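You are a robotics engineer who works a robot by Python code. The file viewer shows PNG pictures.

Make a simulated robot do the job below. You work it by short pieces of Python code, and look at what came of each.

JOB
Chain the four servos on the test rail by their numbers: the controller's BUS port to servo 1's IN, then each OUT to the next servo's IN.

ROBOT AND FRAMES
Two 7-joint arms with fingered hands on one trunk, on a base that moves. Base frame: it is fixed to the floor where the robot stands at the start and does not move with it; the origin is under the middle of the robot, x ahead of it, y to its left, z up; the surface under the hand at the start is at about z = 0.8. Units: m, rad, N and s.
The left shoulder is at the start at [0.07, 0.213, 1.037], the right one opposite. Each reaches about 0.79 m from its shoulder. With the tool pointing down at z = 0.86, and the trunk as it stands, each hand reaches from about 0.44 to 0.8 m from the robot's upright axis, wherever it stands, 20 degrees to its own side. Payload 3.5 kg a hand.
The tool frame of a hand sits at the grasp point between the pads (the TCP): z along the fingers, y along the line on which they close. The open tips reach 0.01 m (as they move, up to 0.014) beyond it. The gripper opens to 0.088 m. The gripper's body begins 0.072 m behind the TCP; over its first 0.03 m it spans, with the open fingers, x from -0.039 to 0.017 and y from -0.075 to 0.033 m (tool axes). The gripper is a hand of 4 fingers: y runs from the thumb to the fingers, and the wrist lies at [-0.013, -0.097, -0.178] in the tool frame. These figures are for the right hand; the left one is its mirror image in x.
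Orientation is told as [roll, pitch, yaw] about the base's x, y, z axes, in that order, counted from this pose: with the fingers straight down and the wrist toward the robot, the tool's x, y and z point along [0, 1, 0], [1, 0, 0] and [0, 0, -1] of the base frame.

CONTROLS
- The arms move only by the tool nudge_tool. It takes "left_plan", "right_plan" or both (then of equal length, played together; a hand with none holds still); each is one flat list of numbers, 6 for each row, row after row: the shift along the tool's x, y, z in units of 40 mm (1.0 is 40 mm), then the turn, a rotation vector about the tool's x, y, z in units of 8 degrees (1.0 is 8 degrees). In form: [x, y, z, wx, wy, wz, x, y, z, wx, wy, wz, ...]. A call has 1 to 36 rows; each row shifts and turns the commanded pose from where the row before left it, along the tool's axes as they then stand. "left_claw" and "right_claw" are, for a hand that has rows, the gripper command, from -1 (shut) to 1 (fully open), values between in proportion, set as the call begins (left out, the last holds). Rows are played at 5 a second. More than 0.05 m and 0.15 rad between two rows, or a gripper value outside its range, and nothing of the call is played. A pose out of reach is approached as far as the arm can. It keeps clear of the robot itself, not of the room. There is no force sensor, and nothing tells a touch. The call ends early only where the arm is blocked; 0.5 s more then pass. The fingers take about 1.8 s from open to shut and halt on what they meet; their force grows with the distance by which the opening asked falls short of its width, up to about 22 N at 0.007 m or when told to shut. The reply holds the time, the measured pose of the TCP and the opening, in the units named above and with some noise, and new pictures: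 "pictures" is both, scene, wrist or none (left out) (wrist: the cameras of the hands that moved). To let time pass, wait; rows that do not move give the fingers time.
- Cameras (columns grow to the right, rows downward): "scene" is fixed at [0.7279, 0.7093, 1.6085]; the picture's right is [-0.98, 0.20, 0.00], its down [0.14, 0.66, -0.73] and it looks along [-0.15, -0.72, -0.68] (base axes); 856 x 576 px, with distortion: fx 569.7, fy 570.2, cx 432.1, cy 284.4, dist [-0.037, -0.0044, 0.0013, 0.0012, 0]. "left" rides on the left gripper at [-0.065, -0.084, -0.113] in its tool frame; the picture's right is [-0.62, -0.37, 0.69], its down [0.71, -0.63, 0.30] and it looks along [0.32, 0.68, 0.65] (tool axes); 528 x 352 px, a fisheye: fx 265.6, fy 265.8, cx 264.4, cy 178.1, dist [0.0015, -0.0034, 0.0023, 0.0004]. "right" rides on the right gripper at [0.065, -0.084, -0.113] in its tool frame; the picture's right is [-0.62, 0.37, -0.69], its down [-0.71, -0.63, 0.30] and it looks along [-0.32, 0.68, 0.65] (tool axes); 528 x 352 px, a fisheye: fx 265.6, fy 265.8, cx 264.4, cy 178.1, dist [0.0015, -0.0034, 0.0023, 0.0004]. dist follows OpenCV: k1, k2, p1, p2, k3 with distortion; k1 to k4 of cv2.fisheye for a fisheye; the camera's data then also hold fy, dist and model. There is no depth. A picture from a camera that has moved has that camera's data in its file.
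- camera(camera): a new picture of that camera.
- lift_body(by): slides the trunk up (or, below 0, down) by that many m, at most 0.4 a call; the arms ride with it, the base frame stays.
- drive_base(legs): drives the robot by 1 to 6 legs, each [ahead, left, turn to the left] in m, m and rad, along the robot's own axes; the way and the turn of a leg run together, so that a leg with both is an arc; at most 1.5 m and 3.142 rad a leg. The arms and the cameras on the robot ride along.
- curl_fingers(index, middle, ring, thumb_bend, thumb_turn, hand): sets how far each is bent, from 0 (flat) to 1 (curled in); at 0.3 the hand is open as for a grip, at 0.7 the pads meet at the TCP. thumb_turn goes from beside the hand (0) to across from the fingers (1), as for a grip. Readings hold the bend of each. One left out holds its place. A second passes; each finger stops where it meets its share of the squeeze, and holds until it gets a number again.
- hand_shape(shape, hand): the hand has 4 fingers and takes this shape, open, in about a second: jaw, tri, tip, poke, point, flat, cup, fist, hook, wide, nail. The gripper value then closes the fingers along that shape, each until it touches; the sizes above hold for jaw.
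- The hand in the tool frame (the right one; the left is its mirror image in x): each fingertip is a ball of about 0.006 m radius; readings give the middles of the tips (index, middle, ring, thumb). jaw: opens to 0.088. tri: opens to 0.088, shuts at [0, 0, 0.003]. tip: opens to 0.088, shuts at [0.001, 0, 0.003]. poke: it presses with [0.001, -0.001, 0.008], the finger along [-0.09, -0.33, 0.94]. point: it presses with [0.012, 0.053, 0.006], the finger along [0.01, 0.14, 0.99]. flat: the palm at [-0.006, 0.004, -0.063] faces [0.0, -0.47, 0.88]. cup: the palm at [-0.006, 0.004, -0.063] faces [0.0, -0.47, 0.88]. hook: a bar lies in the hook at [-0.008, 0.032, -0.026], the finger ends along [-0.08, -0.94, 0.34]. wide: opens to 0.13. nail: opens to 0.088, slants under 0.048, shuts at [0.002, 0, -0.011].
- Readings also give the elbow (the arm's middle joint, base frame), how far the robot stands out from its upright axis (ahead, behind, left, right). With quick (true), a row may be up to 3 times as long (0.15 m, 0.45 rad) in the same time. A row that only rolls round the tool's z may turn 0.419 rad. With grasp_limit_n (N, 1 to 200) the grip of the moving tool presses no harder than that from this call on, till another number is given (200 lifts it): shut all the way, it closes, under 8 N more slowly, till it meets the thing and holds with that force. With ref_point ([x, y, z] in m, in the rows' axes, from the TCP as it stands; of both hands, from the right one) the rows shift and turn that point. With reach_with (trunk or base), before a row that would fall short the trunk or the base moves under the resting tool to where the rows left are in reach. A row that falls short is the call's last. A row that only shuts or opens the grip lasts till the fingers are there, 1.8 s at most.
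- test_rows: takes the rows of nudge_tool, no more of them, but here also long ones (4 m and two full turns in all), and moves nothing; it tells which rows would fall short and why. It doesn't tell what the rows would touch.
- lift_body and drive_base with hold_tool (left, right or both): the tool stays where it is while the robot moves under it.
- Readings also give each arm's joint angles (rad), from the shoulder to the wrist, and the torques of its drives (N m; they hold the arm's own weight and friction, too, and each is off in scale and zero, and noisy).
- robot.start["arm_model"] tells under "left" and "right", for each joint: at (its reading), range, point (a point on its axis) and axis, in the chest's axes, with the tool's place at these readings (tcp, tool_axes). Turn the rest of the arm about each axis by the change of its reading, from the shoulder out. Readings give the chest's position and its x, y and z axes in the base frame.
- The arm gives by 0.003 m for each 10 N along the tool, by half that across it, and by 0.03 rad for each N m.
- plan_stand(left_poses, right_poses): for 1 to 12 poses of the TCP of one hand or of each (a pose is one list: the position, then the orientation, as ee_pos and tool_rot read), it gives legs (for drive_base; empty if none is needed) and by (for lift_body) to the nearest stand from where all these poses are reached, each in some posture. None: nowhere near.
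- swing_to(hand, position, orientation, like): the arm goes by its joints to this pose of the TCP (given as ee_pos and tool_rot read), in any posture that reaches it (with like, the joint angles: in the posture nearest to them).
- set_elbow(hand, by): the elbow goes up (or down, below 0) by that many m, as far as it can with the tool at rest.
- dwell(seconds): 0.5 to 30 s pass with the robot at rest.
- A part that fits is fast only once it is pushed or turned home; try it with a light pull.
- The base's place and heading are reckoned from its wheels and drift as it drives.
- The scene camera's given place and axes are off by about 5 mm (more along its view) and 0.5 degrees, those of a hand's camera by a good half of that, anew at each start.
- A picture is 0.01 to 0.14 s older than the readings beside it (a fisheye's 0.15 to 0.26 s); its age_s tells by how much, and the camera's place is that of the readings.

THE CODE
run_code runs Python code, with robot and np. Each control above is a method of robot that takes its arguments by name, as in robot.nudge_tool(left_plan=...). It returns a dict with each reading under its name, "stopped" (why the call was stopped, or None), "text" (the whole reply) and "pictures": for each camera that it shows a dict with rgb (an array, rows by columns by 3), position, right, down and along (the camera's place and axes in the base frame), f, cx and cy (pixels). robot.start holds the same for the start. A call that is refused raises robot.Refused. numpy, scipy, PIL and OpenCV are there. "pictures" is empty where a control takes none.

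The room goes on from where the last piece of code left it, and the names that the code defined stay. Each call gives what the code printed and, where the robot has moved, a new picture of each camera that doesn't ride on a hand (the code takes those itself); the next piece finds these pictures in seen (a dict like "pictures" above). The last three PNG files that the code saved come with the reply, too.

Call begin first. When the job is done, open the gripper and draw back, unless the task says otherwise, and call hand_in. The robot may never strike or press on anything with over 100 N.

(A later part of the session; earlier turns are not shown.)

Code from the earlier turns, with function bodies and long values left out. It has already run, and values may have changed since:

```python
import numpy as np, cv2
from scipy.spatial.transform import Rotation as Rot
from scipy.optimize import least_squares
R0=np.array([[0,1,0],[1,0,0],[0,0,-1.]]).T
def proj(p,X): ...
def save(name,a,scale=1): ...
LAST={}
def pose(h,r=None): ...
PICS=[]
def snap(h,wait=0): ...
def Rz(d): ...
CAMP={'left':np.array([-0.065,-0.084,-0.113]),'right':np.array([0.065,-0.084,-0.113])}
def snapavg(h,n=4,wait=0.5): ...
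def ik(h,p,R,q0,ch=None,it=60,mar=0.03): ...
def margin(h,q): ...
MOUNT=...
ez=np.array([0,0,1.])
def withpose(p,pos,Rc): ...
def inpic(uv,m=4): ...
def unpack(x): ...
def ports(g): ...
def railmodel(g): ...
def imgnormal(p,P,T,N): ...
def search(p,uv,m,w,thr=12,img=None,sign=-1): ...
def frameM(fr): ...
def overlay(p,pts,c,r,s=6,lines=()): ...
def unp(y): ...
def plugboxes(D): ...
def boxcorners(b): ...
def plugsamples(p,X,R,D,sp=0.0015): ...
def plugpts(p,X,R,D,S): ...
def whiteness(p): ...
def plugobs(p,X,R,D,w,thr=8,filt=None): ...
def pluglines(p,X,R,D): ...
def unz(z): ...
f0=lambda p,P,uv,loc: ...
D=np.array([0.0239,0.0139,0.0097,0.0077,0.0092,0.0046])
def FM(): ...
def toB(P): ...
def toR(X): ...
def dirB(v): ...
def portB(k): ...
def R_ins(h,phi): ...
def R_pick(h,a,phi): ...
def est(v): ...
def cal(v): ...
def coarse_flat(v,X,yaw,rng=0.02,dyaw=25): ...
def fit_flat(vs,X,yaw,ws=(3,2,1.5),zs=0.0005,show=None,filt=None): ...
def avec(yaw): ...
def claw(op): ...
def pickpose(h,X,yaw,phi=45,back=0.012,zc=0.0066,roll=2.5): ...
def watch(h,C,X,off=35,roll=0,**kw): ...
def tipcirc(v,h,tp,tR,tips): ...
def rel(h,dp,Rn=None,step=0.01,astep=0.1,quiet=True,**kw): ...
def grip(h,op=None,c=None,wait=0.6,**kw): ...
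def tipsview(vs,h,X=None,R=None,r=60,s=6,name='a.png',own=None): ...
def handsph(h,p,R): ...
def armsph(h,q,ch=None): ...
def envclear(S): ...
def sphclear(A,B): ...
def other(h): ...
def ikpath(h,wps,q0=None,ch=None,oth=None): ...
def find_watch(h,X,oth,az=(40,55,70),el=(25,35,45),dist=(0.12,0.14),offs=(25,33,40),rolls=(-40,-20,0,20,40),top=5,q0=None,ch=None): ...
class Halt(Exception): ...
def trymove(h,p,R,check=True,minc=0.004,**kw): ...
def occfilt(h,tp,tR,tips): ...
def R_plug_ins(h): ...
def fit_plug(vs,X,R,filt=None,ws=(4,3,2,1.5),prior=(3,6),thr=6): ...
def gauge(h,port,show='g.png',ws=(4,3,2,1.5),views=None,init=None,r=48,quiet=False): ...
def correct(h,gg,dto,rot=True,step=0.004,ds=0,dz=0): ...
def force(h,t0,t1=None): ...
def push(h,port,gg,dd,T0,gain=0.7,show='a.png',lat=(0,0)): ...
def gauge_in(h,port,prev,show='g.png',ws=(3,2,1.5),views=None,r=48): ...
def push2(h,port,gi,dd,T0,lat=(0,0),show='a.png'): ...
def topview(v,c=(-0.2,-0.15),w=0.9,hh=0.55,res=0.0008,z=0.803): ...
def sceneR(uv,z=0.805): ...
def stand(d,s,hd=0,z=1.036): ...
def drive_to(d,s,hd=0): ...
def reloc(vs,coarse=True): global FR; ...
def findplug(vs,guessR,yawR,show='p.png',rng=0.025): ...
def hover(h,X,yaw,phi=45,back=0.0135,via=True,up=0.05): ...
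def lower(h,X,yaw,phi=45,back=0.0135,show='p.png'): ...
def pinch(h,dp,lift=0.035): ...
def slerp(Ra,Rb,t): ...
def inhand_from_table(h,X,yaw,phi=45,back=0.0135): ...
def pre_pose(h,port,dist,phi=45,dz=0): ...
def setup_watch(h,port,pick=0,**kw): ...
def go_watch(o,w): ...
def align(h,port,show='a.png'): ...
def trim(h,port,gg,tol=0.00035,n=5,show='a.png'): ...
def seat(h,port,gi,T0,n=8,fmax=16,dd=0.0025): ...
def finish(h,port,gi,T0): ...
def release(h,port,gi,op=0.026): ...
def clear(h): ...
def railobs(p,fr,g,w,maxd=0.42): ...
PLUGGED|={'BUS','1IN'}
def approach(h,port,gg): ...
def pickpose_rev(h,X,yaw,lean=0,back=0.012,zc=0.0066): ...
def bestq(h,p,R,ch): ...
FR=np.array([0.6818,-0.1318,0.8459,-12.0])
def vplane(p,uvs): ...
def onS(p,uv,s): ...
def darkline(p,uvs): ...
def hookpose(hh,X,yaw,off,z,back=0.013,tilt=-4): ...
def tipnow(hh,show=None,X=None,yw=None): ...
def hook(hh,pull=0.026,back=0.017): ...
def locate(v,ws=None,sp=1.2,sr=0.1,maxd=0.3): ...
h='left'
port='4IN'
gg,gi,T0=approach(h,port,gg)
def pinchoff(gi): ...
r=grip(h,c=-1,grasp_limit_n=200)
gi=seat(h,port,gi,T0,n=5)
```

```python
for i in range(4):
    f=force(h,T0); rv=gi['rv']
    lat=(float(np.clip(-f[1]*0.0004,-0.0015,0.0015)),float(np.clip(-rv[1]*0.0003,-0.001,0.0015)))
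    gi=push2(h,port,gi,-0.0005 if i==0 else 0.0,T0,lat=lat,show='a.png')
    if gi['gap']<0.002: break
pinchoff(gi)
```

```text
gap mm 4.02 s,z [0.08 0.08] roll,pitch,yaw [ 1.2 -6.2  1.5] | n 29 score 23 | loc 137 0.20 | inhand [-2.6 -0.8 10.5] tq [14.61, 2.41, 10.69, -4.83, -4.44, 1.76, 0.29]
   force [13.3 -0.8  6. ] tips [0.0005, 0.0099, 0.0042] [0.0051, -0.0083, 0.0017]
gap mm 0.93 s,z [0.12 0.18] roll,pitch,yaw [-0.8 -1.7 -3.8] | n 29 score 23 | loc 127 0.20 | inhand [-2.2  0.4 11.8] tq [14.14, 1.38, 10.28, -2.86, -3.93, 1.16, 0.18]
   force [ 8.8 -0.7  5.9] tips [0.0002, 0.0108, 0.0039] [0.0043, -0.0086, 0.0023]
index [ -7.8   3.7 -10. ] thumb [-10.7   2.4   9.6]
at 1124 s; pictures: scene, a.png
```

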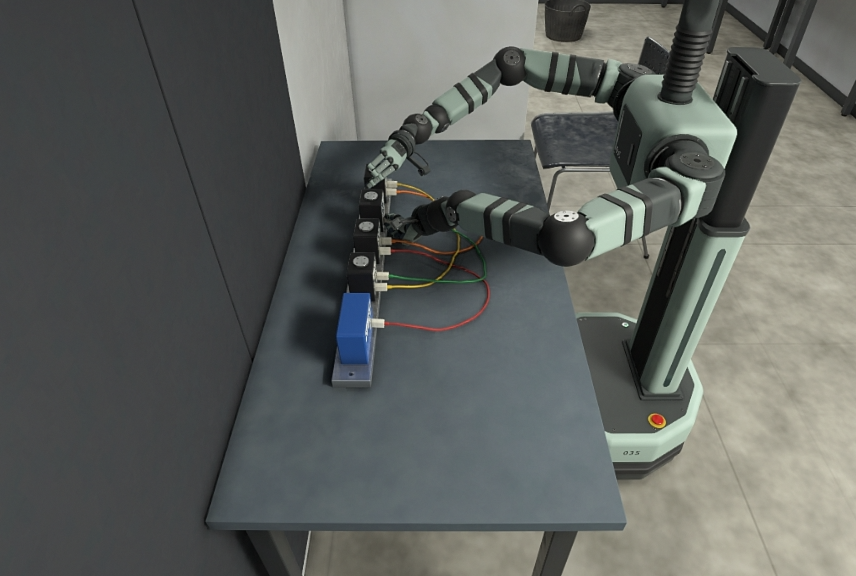

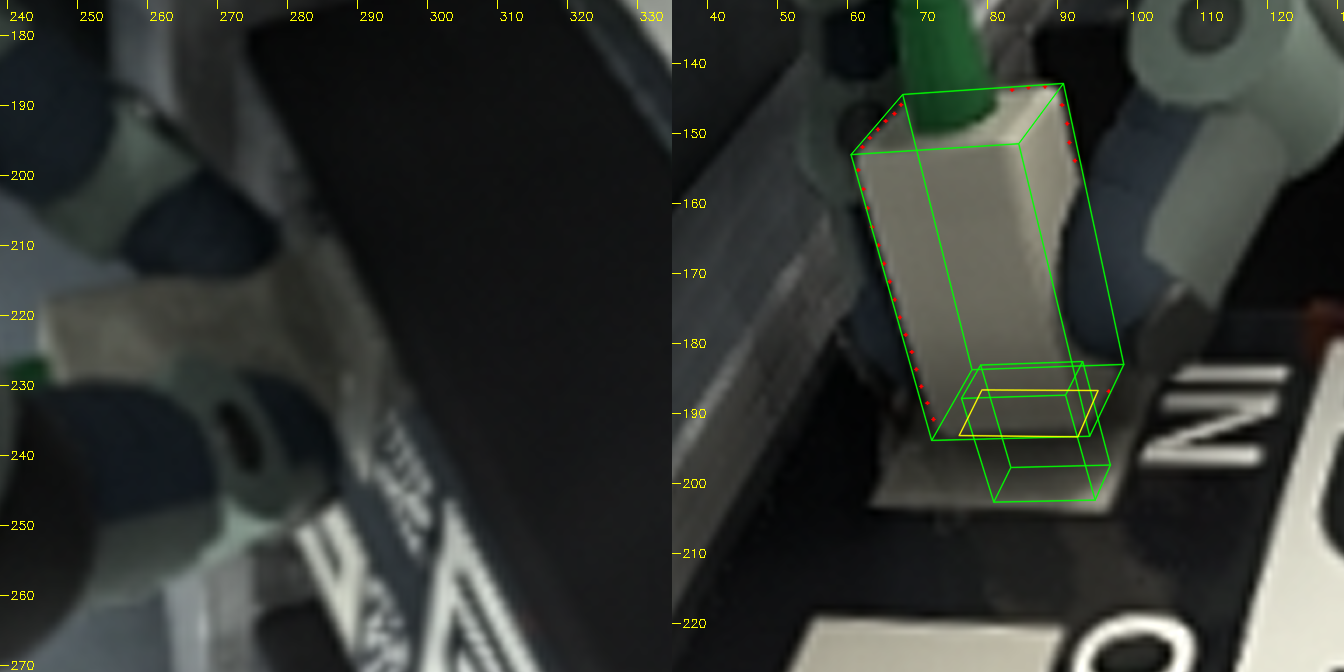

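```python
gi=push2(h,port,gi,0.002,T0,lat=(-0.0007,0),show='a.png'); pinchoff(gi)
gi=push2(h,port,gi,0.001,T0,lat=(0,0),show='a.png'); pinchoff(gi)
```

```text
gap mm 0.79 s,z [0.11 0.14] roll,pitch,yaw [ 0.5 -2.9 -1.9] | n 28 score 23 | loc 130 0.18 | inhand [-1.4  0.8  9.9] tq [14.18, 1.06, 10.38, -4.21, -4.37, 1.53, 0.22]
   force [13.9 -3.   4.6] tips [0.0012, 0.0104, 0.0039] [0.006, -0.0089, 0.002]
index [-6.6  2.2 -9.3] thumb [-10.2   0.6  10.3] 
gap mm 0.81 s,z [0.11 0.13] roll,pitch,yaw [ 0.5 -2.9 -1.6] | n 28 score 21 | loc 129 0.21 | inhand [-1.4  0.7  9.9] tq [14.16, 1.24, 10.44, -4.19, -4.42, 1.57, 0.23]
   force [14.  -2.9  4.8] tips [0.0012, 0.0104, 0.0039] [0.006, -0.0089, 0.002]
index [-6.6  2.2 -9.4] thumb [-10.2   0.6  10.2]
at 1126 s; pictures: scene, a.png
```

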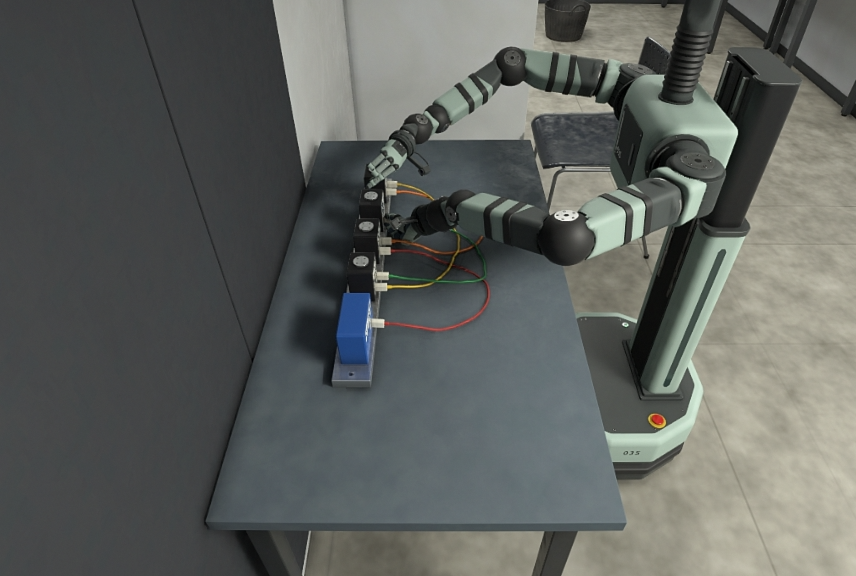

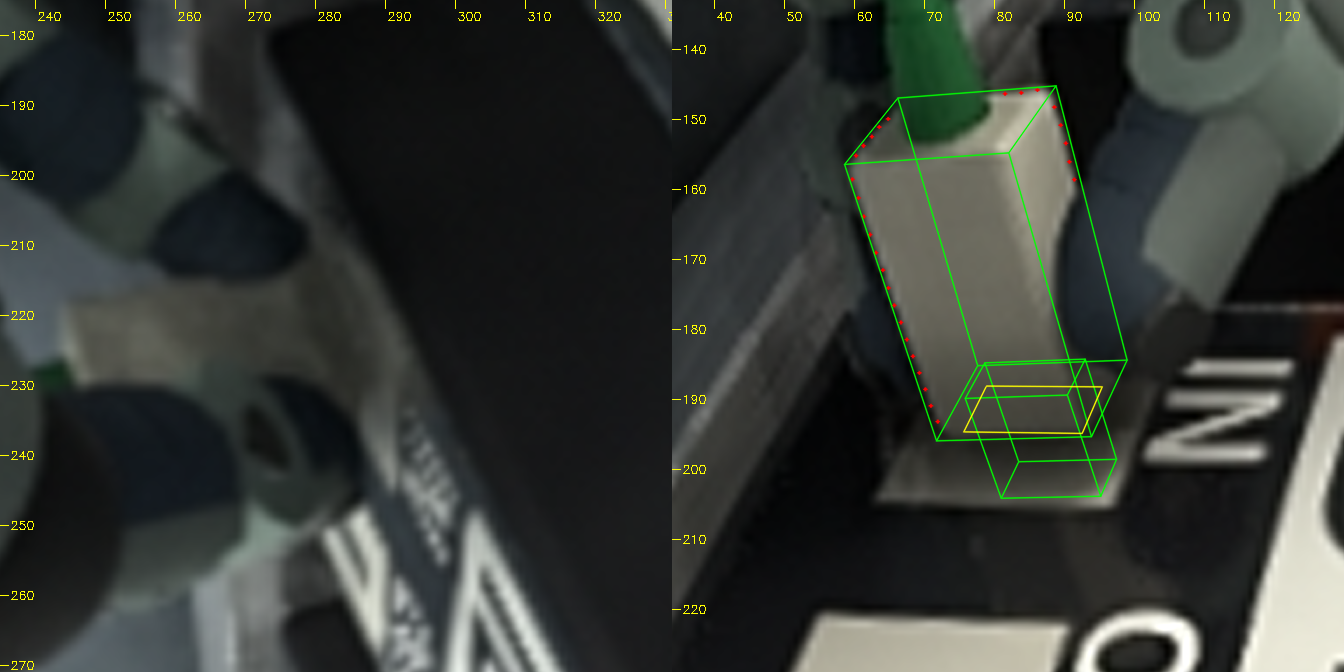

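```python
for i in range(8):
    f=force(h,T0)
    if f[0]<-1.5: break
    gi=push2(h,port,gi,-float(np.clip((f[0]+3)*0.0005,0.0015,0.005)),T0,lat=(0,-0.0003*np.clip(f[2],-2,4)),show='a.png')
gi=push2(h,port,gi,0.002,T0,show='a.png'); pinchoff(gi)
```

```text
gap mm 0.67 s,z [0.11 0.16] roll,pitch,yaw [-0.6 -2.7 -2.4] | n 28 score 20 | loc 127 0.21 | inhand [-3.   0.2 10.9] tq [13.6, 0.97, 9.93, -2.03, -3.64, 0.88, 0.15]
   force [ 6.8 -0.7  5.5] tips [0.0006, 0.0114, 0.0041] [0.0042, -0.0083, 0.0017]
gap mm 0.74 s,z [0.11 0.18] roll,pitch,yaw [-1.7  1.9 -3.7] | n 29 score 18 | loc 129 0.18 | inhand [-3.3  1.5 11.4] tq [13.9, 0.83, 10.33, -0.01, -3.55, 0.27, -0.01]
   force [0.6 0.7 8.3] tips [0.0004, 0.0111, 0.0048] [0.0015, -0.0088, 0.0022]
gap mm 0.53 s,z [0.11 0.19] roll,pitch,yaw [-2.4  3.2 -3.6] | n 27 score 12 | loc 129 0.21 | inhand [-4.3  1.7 12.7] tq [12.09, -0.16, 8.81, 1.41, -2.43, -0.21, 0.0]
   force [-2.8  1.   5.2] tips [0.0004, 0.0111, 0.0048] [0.0015, -0.0088, 0.0022]
gap mm 0.81 s,z [0.12 0.19] roll,pitch,yaw [-2.5  3.9 -3.1] | n 28 score 18 | loc 131 0.19 | inhand [-4.   1.6 12.8] tq [12.62, 0.2, 9.31, -0.19, -2.93, 0.24, 0.04]
   force [1.5 0.  5.1] tips [0.0004, 0.0111, 0.0048] [0.0015, -0.0088, 0.0022]
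index [-9.1  2.3 -9.1] thumb [-10.8   3.8  10.9]
at 1132 s; pictures: scene, a.png
```

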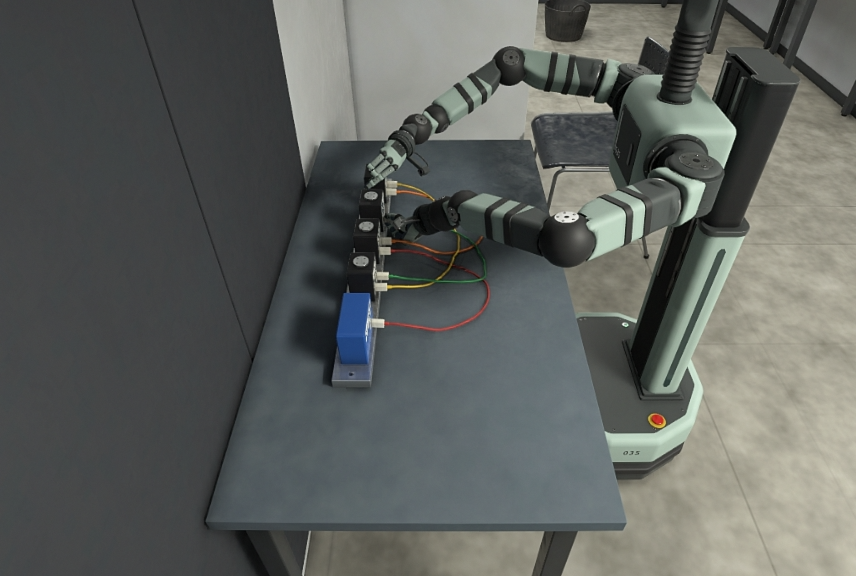

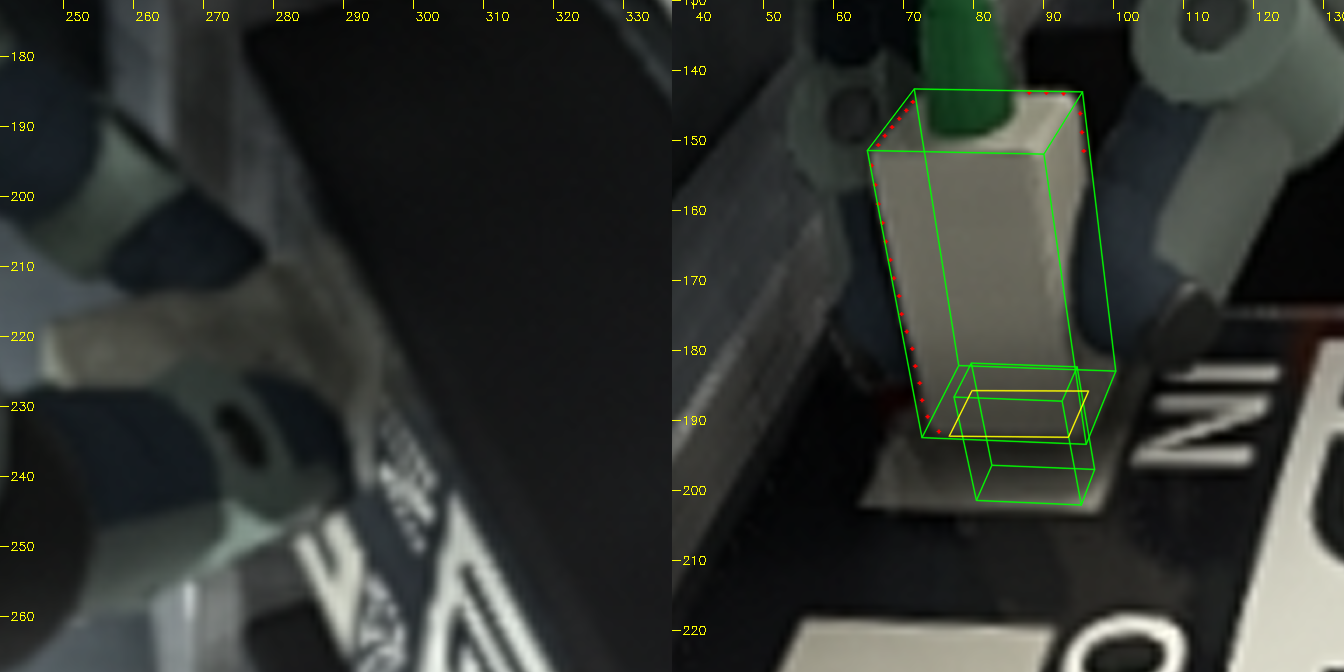

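```python
gi=push2(h,port,gi,0.0,T0,lat=(-0.001,-0.003),show=None)
grip(h,c=-1,grasp_limit_n=6); r=grip(h,0.019)
gi=push2(h,port,gi,0.0,T0,show=None); pinchoff(gi)
t=np.array(LAST[h+'_fingertips']); mid=(gi['tp']+gi['tR']@(t[0]+t[3])/2-gi['X'])@FM()[1]
gi=push2(h,port,gi,float(-0.015-mid[0]),T0,lat=(float(0.0005-mid[1]),float(0.0008-mid[2])),show='b.png'); pinchoff(gi)
```

```text
gap mm 0.63 s,z [0.11 0.16] roll,pitch,yaw [-1.2 -2.5 -1.4] | n 29 score 26 | loc 127 0.21 | inhand [-4.   0.  10.6] tq [10.69, -0.87, 7.22, -0.2, -1.78, 0.19, 0.13]
   force [ 2.8 -1.  -0.4] tips [0.0004, 0.0098, 0.0039] [0.003, -0.0089, 0.0017]
gap mm 0.79 s,z [0.14 0.26] roll,pitch,yaw [ 0.5 -0.3  0.5] | n 35 score 32 | loc 135 0.18 | inhand [-3.4 -0.7 10.7] tq [10.49, -0.71, 6.93, 0.65, -1.49, -0.03, 0.11]
   force [-0.1  0.2  0. ] tips [0.0, 0.0157, 0.0045] [0.0008, -0.0169, 0.0031]
index [ -7.5   1.4 -16.2] thumb [-7.7  2.8 16.4] 
gap mm 0.69 s,z [0.11 0.19] roll,pitch,yaw [ 0.2 -0.4 -0.1] | n 33 score 27 | loc 140 0.16 | inhand [-10.2  -1.6  16.9] tq [10.36, -1.0, 7.08, 0.68, -1.47, -0.05, 0.11]
   force [ 0.2 -0.2 -0.2] tips [0.0, 0.0157, 0.0045] [0.0008, -0.0169, 0.0031]
index [-16.7   1.  -16.7] thumb [-16.8   2.3  16. ]
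at 1140 s; pictures: scene, b.png
```

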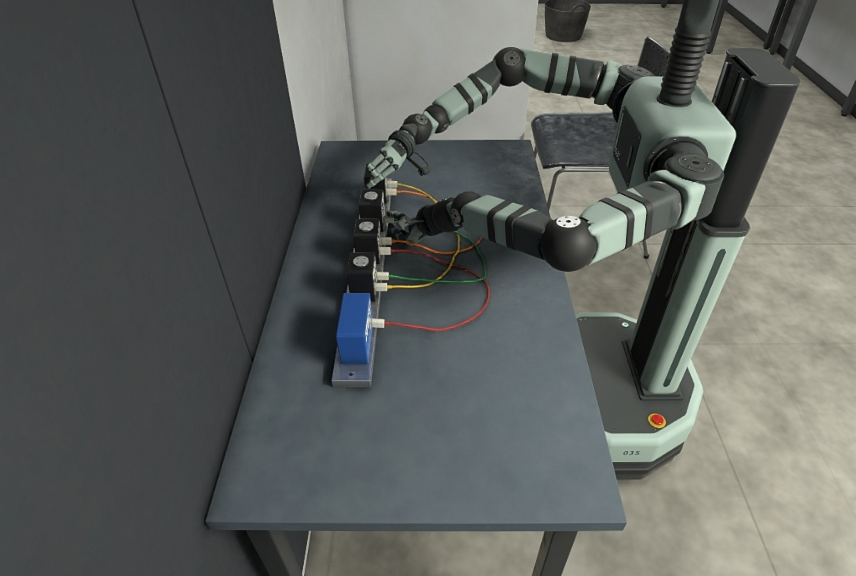

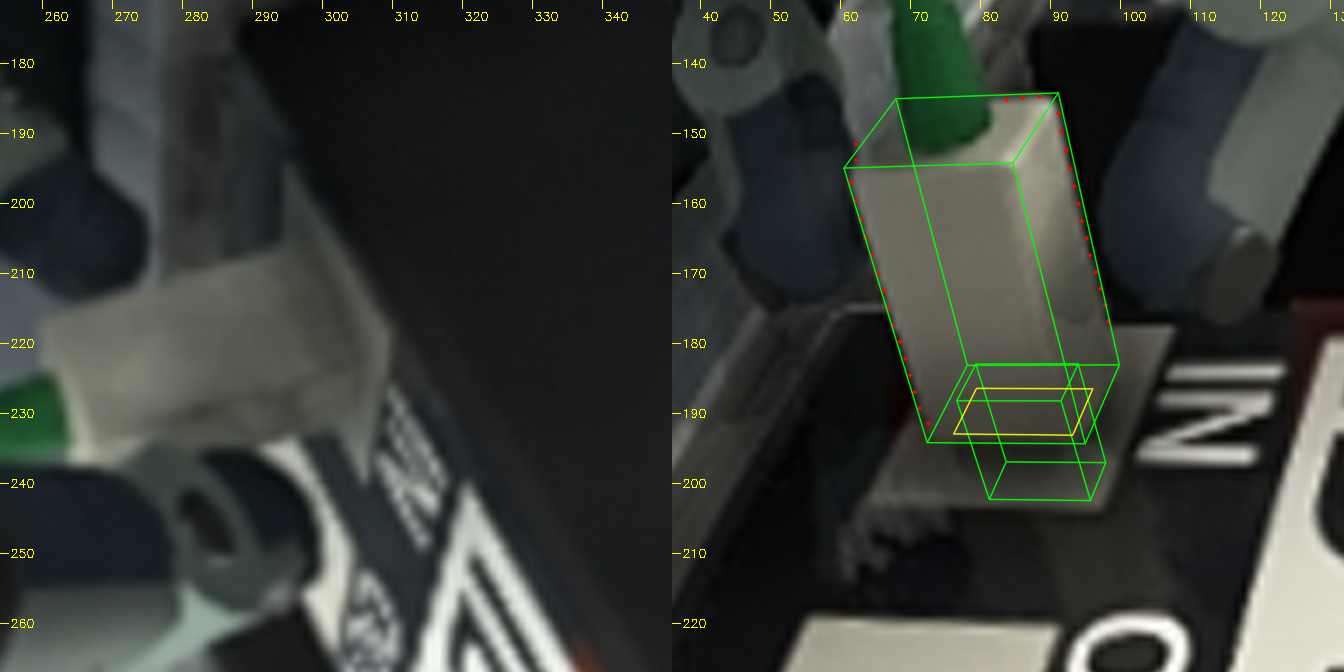

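```python
rel(h,dirB([0.0015,-0.0012,0.0008]),step=0.001)
r=grip(h,c=-1,grasp_limit_n=8); r=grip(h,c=-1,grasp_limit_n=200)
for i in range(5):
    gi=push2(h,port,gi,0.0025,T0,lat=(0.0004,0.0006),show='a.png')
    if force(h,T0)[0]>11: break
pinchoff(gi)
for i in range(8):
    f=force(h,T0)
    if f[0]<-2: break
    gi=push2(h,port,gi,-float(np.clip((f[0]+3)*0.0005,0.0015,0.005)),T0,lat=(-0.0003*np.clip(f[1],-2,2),-0.0004*np.clip(f[2],-2,4)),show=None)
gi=push2(h,port,gi,0.0035,T0,show='b.png')
```

```text
gap mm 0.29 s,z [0.09 0.12] roll,pitch,yaw [-1.1 -1.7 -1.2] | n 23 score 21 | loc 134 0.18 | inhand [-9.1 -0.3 12.2] tq [11.07, 0.0, 7.69, -0.81, -2.08, 0.42, 0.16]
   force [ 3.6 -0.3  0.8] tips [-0.0012, 0.0103, 0.0046] [0.0008, -0.0097, 0.003]
gap mm 0.43 s,z [0.1  0.14] roll,pitch,yaw [-0.3 -2.  -0.2] | n 26 score 22 | loc 136 0.20 | inhand [-8.3 -1.1 12.8] tq [11.97, 1.03, 8.31, -2.28, -2.55, 0.91, 0.21]
   force [6.4 0.3 1.8] tips [-0.0012, 0.0103, 0.0046] [0.0019, -0.0091, 0.0017]
gap mm 0.55 s,z [0.08 0.1 ] roll,pitch,yaw [-0.1 -2.1  0.8] | n 23 score 21 | loc 135 0.18 | inhand [-8.6 -0.5 12.3] tq [12.62, 0.94, 8.91, -3.01, -3.18, 1.17, 0.21]
   force [ 9.8 -1.3  2.3] tips [-0.0012, 0.0103, 0.0046] [0.0038, -0.009, 0.0021]
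gap mm 0.43 s,z [0.1  0.13] roll,pitch,yaw [ 1.3 -2.5  0.4] | n 25 score 24 | loc 135 0.19 | inhand [-5.8 -0.5 11.9] tq [12.73, 1.61, 8.94, -3.96, -3.28, 1.46, 0.26]
   force [11.3 -0.8  2.3] tips [0.0001, 0.01, 0.0039] [0.005, -0.0089, 0.0016]
index [-10.4   1.3 -10. ] thumb [-14.5  -0.    9.2] 
gap mm 0.26 s,z [0.08 0.11] roll,pitch,yaw [-0.4 -2.3 -0.8] | n 26 score 25 | loc 134 0.19 | inhand [-6.5  0.1 12.6] tq [11.71, 0.8, 8.01, -1.02, -2.24, 0.53, 0.13]
   force [2.7 1.1 2.4] tips [-0.0011, 0.0106, 0.005] [0.0027, -0.0092, 0.0027]
gap mm 0.23 s,z [0.07 0.09] roll,pitch,yaw [-1.  -1.9 -0.6] | n 23 score 21 | loc 136 0.24 | inhand [-7.5  0.4 12.3] tq [11.18, 0.28, 7.61, -0.32, -1.87, 0.27, 0.12]
   force [1.  1.1 1.6] tips [-0.0011, 0.0106, 0.005] [0.0027, -0.0092, 0.0027]
gap mm 0.26 s,z [0.1  0.14] roll,pitch,yaw [ 0.1 -2.  -0.5] | n 25 score 23 | loc 132 0.18 | inhand [-8.3 -0.4 14. ] tq [10.13, -1.1, 6.88, 1.55, -1.26, -0.32, 0.04]
   force [-2.6  0.5  0.2] tips [-0.0011, 0.0106, 0.005] [0.0019, -0.0085, 0.002]
gap mm 0.40 s,z [0.07 0.1 ] roll,pitch,yaw [-0.2 -2.3 -0.1] | n 26 score 24 | loc 135 0.20 | inhand [-7.6 -1.1 13.3] tq [10.69, 1.13, 7.01, -0.88, -1.44, 0.4, 0.17]
   force [0.3 2.8 0.9] tips [-0.0011, 0.0106, 0.005] [0.0021, -0.0092, 0.0018]
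at 1155 s; pictures: scene, a.png, b.png
```

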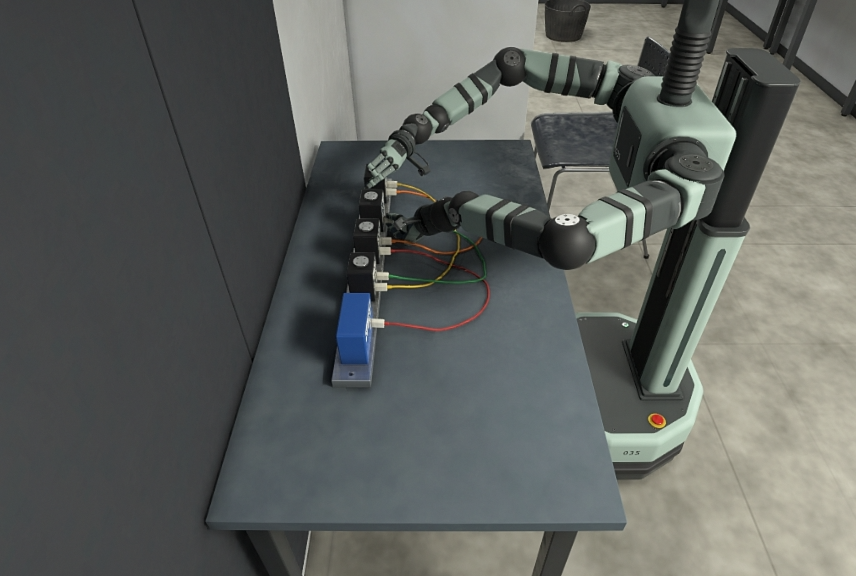

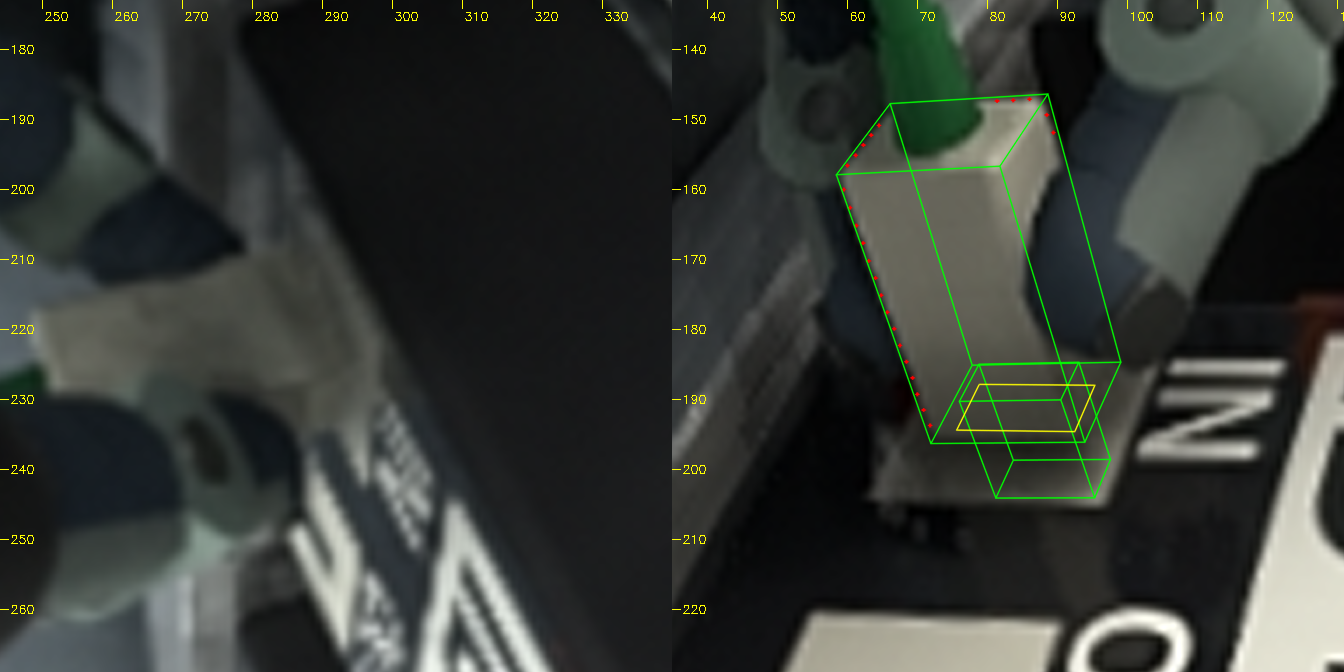

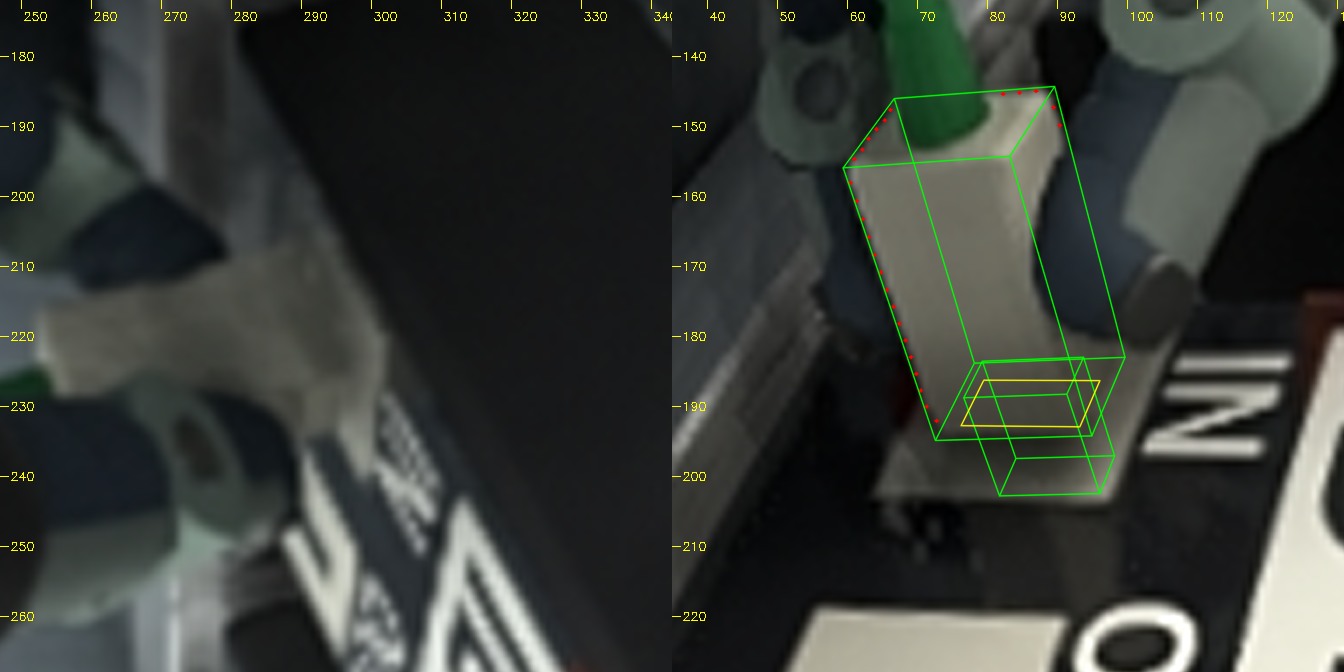

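```python
grip(h,0.026)
rel(h,dirB([-0.006,0.003,0]),Rz(3)@pose(h)[1],step=0.003,astep=0.03)
rel(h,dirB([-0.008,0.015,0]),Rz(7)@pose(h)[1],step=0.004,astep=0.04)
v1=snap('left',0.5); c1=snap('right')
rel(h,dirB([-0.006,0.003,0.035]),step=0.006)
gi=gauge_in(h,port,gi,show='a.png'); PLUGGED.add(port); a,c=gi['views']; save('b.png',np.vstack([np.hstack([v1['rgb'],c1['rgb']]),np.hstack([a['rgb'],c['rgb']])]),1.3)
```

```text
gap mm 0.57 s,z [0.1  0.19] roll,pitch,yaw [-0.4 -1.  -0.4] | n 32 score 30 | loc 151 0.17 | inhand [-0.8 32.3 41.5] tq [9.37, -1.12, 7.14, 0.41, -1.41, 0.06, 0.1]
at 1162 s; pictures: scene, a.png, b.png
```

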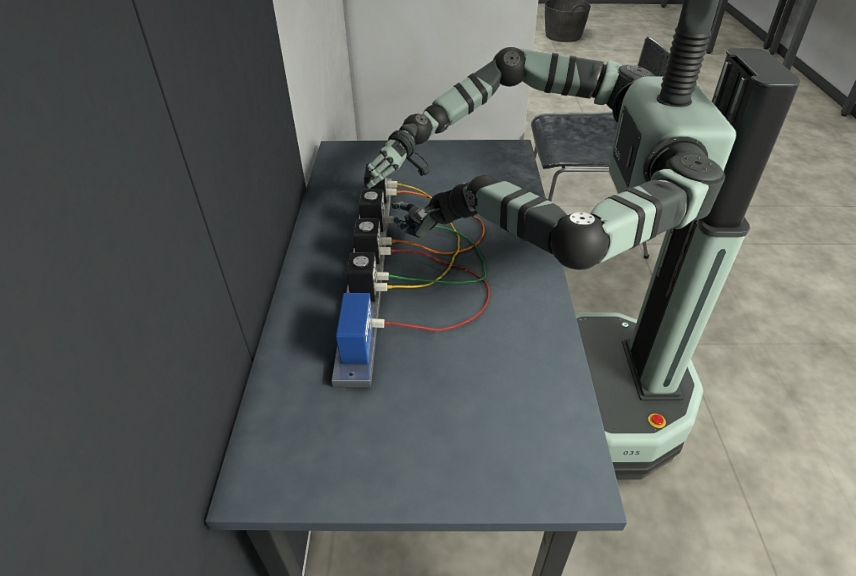

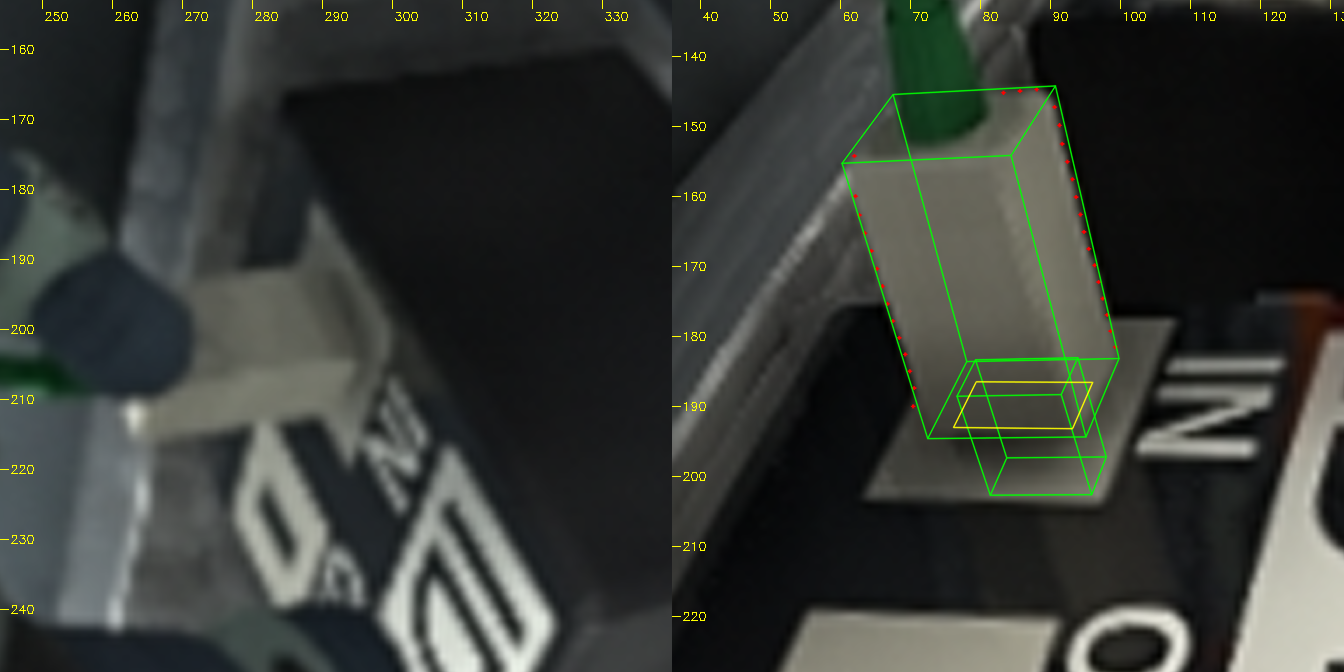

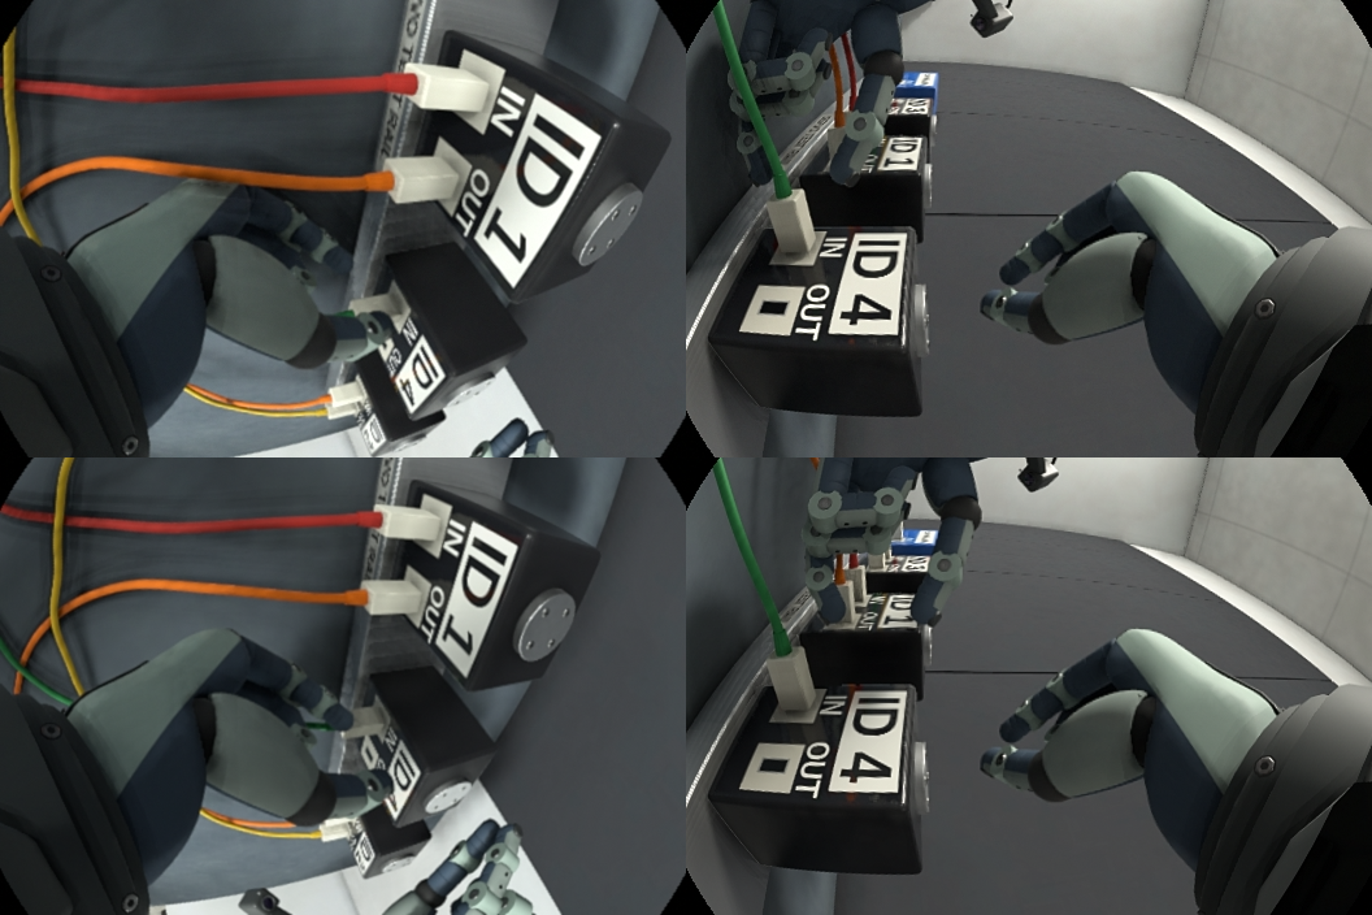

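```python
rel('right',dirB([-0.05,-0.06,0.08]),step=0.03)
rel('left',dirB([-0.015,0.005,0.09]),step=0.02)
Rup=Rz(FR[3])@R0
trymove('left',toB([-0.10,0.0,1.04]),pose('left')[1])
def topwatch(hh,s,top=3):
    sg=1 if hh=='left' else -1; out=[]; q0=LAST[hh+'_joint angles']; oth=armsph(other(hh),LAST[other(hh)+'_joint angles'])
    for ds in (0.0,0.03):
      for zc in (0.97,0.99):
        for yaw in (20,30,45):
          for pit in (10,20,30):
            R=R_ins(hh,yaw); R=Rot.from_rotvec(np.radians(pit)*np.cross(R[:,2],-ez)).as_matrix()@R
            C=toB([-0.035,s+sg*ds,zc]); p=C-R@CAMP[hh]; S=handsph(hh,p,R)
            ce=min(envclear(S),np.min(S[:,2]-S[:,3])-0.85)
            if ce<0.015: continue
            v=dict(PICS[-1] if PICS[-1]['cam']==hh else [q for q in PICS if q['cam']==hh][-1]); v=withpose(v,C,R@MOUNT[hh])
            uv=proj(v,toB([[d,s+k,0.853] for d in (0,-0.03) for k in (-0.025,0.025)]))
            if not inpic(uv,15).all(): continue
            q,er=ik(hh,p,R,q0,it=40)
            if er>1e-3 or sphclear(armsph(hh,q),oth)<0.04: continue
            out.append((-zc-0.3*ds+0.05*min(margin(hh,q),0.3)+0.3*min(ce,0.025),(ds,zc,yaw,pit),p,R,q,ce))
    out.sort(key=lambda t:-t[0])
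    for t in out[:top]: print(t[1],toR(t[2]).round(3),t[4].round(2),round(t[5],3))
    return out
o=topwatch('right',-0.361)
```

```text
left at [ 0.583  -0.1032  1.04  ] err mm [-1.9  0.6  0. ] deg [-0. -0.  0.] open 0.0292 t 1166.8
at 1167 s; pictures: scene
```

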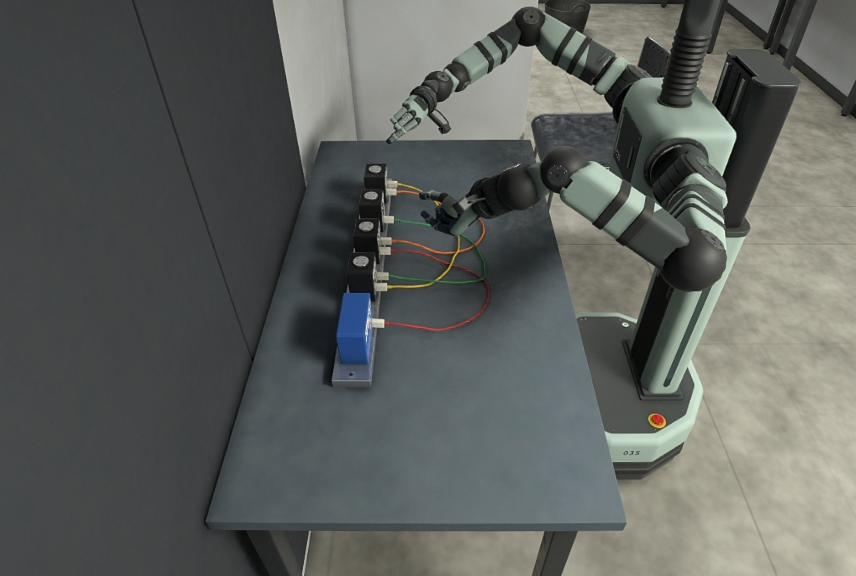

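```python
def topwatch(hh,s,top=3):
    sg=1 if hh=='left' else -1; out=[]; q0=LAST[hh+'_joint angles']; oth=armsph(other(hh),LAST[other(hh)+'_joint angles']); why={}
    base=[q for q in PICS if q['cam']==hh][-1]
    for ds in (0.02,0.04,0.06):
      for zc in (0.985,1.0,1.015,1.03):
        for yaw in (20,30,45):
          for pit in (0,10,20):
            R=R_ins(hh,yaw); R=Rot.from_rotvec(np.radians(pit)*np.cross(R[:,2],-ez)).as_matrix()@R
            C=toB([-0.045,s+sg*ds,zc]); p=C-R@CAMP[hh]; S=handsph(hh,p,R)
            ce=min(envclear(S),np.min(S[:,2]-S[:,3])-0.853)
            if ce<0.015: why['c']=why.get('c',0)+1; continue
            v=withpose(dict(base),C,R@MOUNT[hh])
            uv=proj(v,toB([[d,s+k,0.853] for d in (0,-0.03) for k in (-0.025,0.025)]))
            if not inpic(uv,15).all() or uv[:,1].max()>175: why['p']=why.get('p',0)+1; continue
            q,er=ik(hh,p,R,q0,it=40)
            if er>1e-3 or q[3]<0.4 or sphclear(armsph(hh,q),oth)<0.04: why['k']=why.get('k',0)+1; continue
            out.append((-zc-0.3*ds+0.05*min(margin(hh,q),0.3)+0.3*min(ce,0.025),(ds,zc,yaw,pit),p,R,q,ce))
    out.sort(key=lambda t:-t[0]); print(why)
    for t in out[:top]: print(t[1],toR(t[2]).round(3),t[4].round(2),round(t[5],3))
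    return out
o=topwatch('right',-0.361)
```

```text
{'c': 54, 'p': 33, 'k': 21}
at 1167 s; pictures: none, as the robot has not moved
```

```python
trymove('right',toB([-0.12,-0.50,1.06]),slerp(pose('right')[1],Rup,0.6))
trymove('right',toB([-0.17,-0.62,1.06]),Rup)
OW={}
for s_ in (-0.361,-0.23,-0.132,-0.017,0.098): print(s_); OW[s_]=topwatch('left',s_,2)
```

```text
right at [ 0.4662 -0.5888  1.0614] err mm [2.9 0.4 1.4] deg [-0.1  0.  -0. ] open 0.0062 t 1169.1
right at [ 0.3868 -0.6968  1.06  ] err mm [-3.  -0.3  0. ] deg [0.  0.2 0.2] open 0.0062 t 1171.5
-0.361
{'c': 47, 'p': 38}
(0.04, 1.015, 45, 10) [-0.023 -0.435  0.913] [ 1.78 -0.08  1.41  1.01  0.82 -0.01  1.96] 0.026
(0.04, 1.015, 20, 20) [-0.08  -0.416  0.897] [ 1.83  0.01  1.37  1.08  0.91 -0.36  1.62] 0.017
-0.23
{'c': 54, 'p': 33}
(0.02, 1.015, 45, 20) [-0.036 -0.311  0.897] [ 1.83  0.23  1.41  1.28  0.99 -0.09  1.92] 0.017
(0.04, 1.015, 20, 20) [-0.08  -0.285  0.897] [ 1.84  0.41  1.39  1.39  0.95 -0.35  1.49] 0.017
-0.132
{'c': 54, 'p': 33}
(0.02, 1.015, 45, 20) [-0.036 -0.213  0.897] [ 1.83  0.51  1.42  1.43  1.   -0.12  1.8 ] 0.017
(0.04, 1.015, 20, 20) [-0.08  -0.187  0.897] [ 1.85  0.64  1.38  1.44  1.01 -0.42  1.32] 0.017
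-0.017
{'c': 54, 'p': 33}
(0.02, 1.015, 45, 20) [-0.036 -0.098  0.897] [ 1.84  0.76  1.4   1.44  1.03 -0.23  1.57] 0.017
(0.04, 1.015, 20, 20) [-0.08  -0.072  0.897] [ 1.88  0.82  1.33  1.32  1.12 -0.56  1.01] 0.017
0.098
{'c': 54, 'p': 33}
(0.02, 1.015, 45, 20) [-0.036  0.017  0.897] [ 1.86  0.9   1.36  1.23  1.1  -0.39  1.25] 0.017
(0.04, 1.015, 45, 20) [-0.036  0.037  0.897] [ 1.86  0.91  1.35  1.17  1.12 -0.42  1.19] 0.017
at 1172 s; pictures: scene
```

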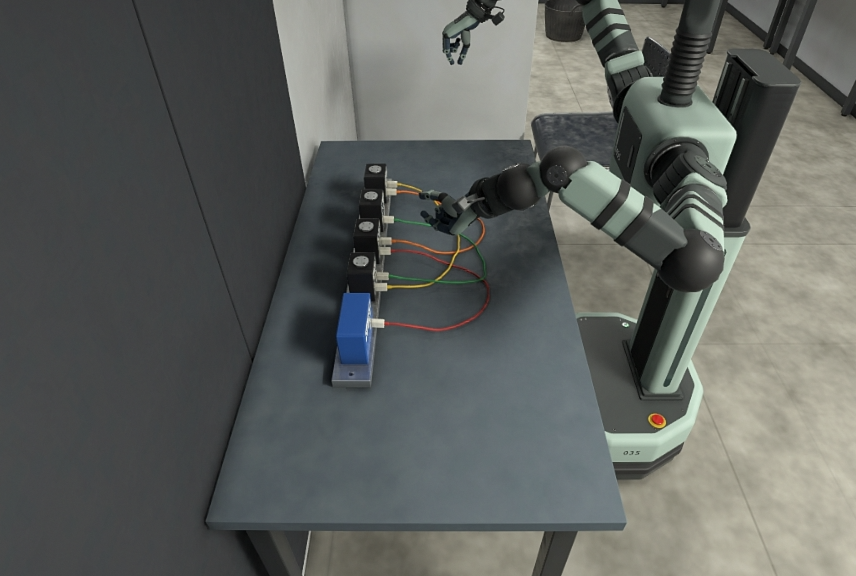

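```python
w=OW[-0.23][0]; Rw=w[3]; pw=toR(w[2])+[-0.004,0.23,0.014]
trymove('left',toB(pw+[-0.02,0.098,0.07]),Rw,left_claw=-0.85)
VW={}
for s_ in (0.098,-0.017,-0.132,-0.23,-0.361):
    trymove('left',toB(pw+[0,s_,0]),Rw,step=0.025); VW[s_]=snapavg('left',5,0.8)
rel('left',dirB([-0.03,0,0.10]),step=0.025)
def depth(v,port):
    cc,xc,nc,rc=locate(v); M=FM()[1]; P=portB(port); Rt=R_plug_ins('left'); z=np.array([0.3,0,0,0,0,0.])
    def un(z):
        R=Rot.from_rotvec(M@np.radians(z[3:])).as_matrix()@Rt
        return P+M@np.r_[0,z[1:3]*1e-3]-R[:,0]*z[0]*1e-3,R
    for w_ in (3,2,1.5):
        S,e,m=plugobs(cc,*un(z),D,w_,thr=6,filt=lambda p,P_,uv,loc:(toR(P_)[:,0]<-0.006)&(loc[:,0]<0))
        def res(z):
            r_=(np.sum((proj(cc,plugpts(cc,*un(z),D,S)[0])-e)*m,1)+0.1)/(0.3+0.1*w_)
            return np.r_[r_/(1+r_**2)**.38,z[1:3]/0.15,z[3:]/1.5]
        z=least_squares(res,z,max_nfev=15).x
    X,R=un(z); print(port,'gap %.2f'%z[0],z[3:].round(1),len(S),nc,'%.2f'%rc)
    im=overlay(cc,[(e,(255,0,0))],proj(cc,P-0.012*M[:,0]),32,6); cv2.putText(im,port,(150,370),0,1,(255,255,0),2); return im
ims=[depth(VW[s_],k) for s_,k in ((0.098,'BUS'),(-0.132,'1IN'),(-0.132,'1OUT'),(-0.361,'2IN'),(-0.361,'2OUT'),(-0.017,'3IN'),(-0.017,'3OUT'),(-0.23,'4IN'))]
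save('p.png',np.vstack([np.hstack(ims[:4]),np.hstack(ims[4:])]))
save('a.png',np.vstack([np.hstack([VW[0.098]['rgb'],VW[-0.017]['rgb']]),np.hstack([VW[-0.132]['rgb'],VW[-0.361]['rgb']])]),1.4)
```

```text
left at [ 0.627  -0.0951  0.982 ] err mm [-0.4 -0.1  0.6] deg [ 0.3 -0.  -0.2] open 0.0082 t 1172.8
left at [ 0.6456 -0.0971  0.9135] err mm [-1.3  2.   2.1] deg [-0.2  0.   0.7] open 0.006 t 1174.0
left at [ 0.622  -0.2103  0.9085] err mm [-1.5  1.4 -2.9] deg [ 0.1  0.2 -0.3] open 0.006 t 1176.8
left at [ 0.601  -0.3244  0.91  ] err mm [ 1.  -0.1 -1.4] deg [-0.  -0.2  0. ] open 0.006 t 1179.2
left at [ 0.58   -0.4217  0.9107] err mm [-0.  -1.5 -0.7] deg [-0.  -0.3  0.1] open 0.006 t 1181.4
left at [ 0.555  -0.5492  0.9111] err mm [ 1.7 -0.7 -0.3] deg [ 0.1 -0.1 -0. ] open 0.006 t 1184.5
BUS gap 0.62 [ 0.3 -1.  -0.3] 34 99 0.20
1IN gap -0.36 [ 0.1  0.2 -0.2] 40 135 0.26
1OUT gap 0.34 [ 1.1 -0.3 -0.8] 31 135 0.26
2IN gap 0.39 [-1.9  0.2 -0.9] 33 77 0.23
2OUT gap 0.69 [-0.2 -0.6 -1. ] 32 77 0.23
3IN gap 0.63 [-1.7  0.2  1.6] 42 136 0.22
3OUT gap 0.84 [-0.5 -0.9 -0.8] 32 136 0.22
4IN gap 0.64 [ 3.4 -0.8 -1.9] 33 124 0.28
at 1187 s; pictures: scene, p.png, a.png
```

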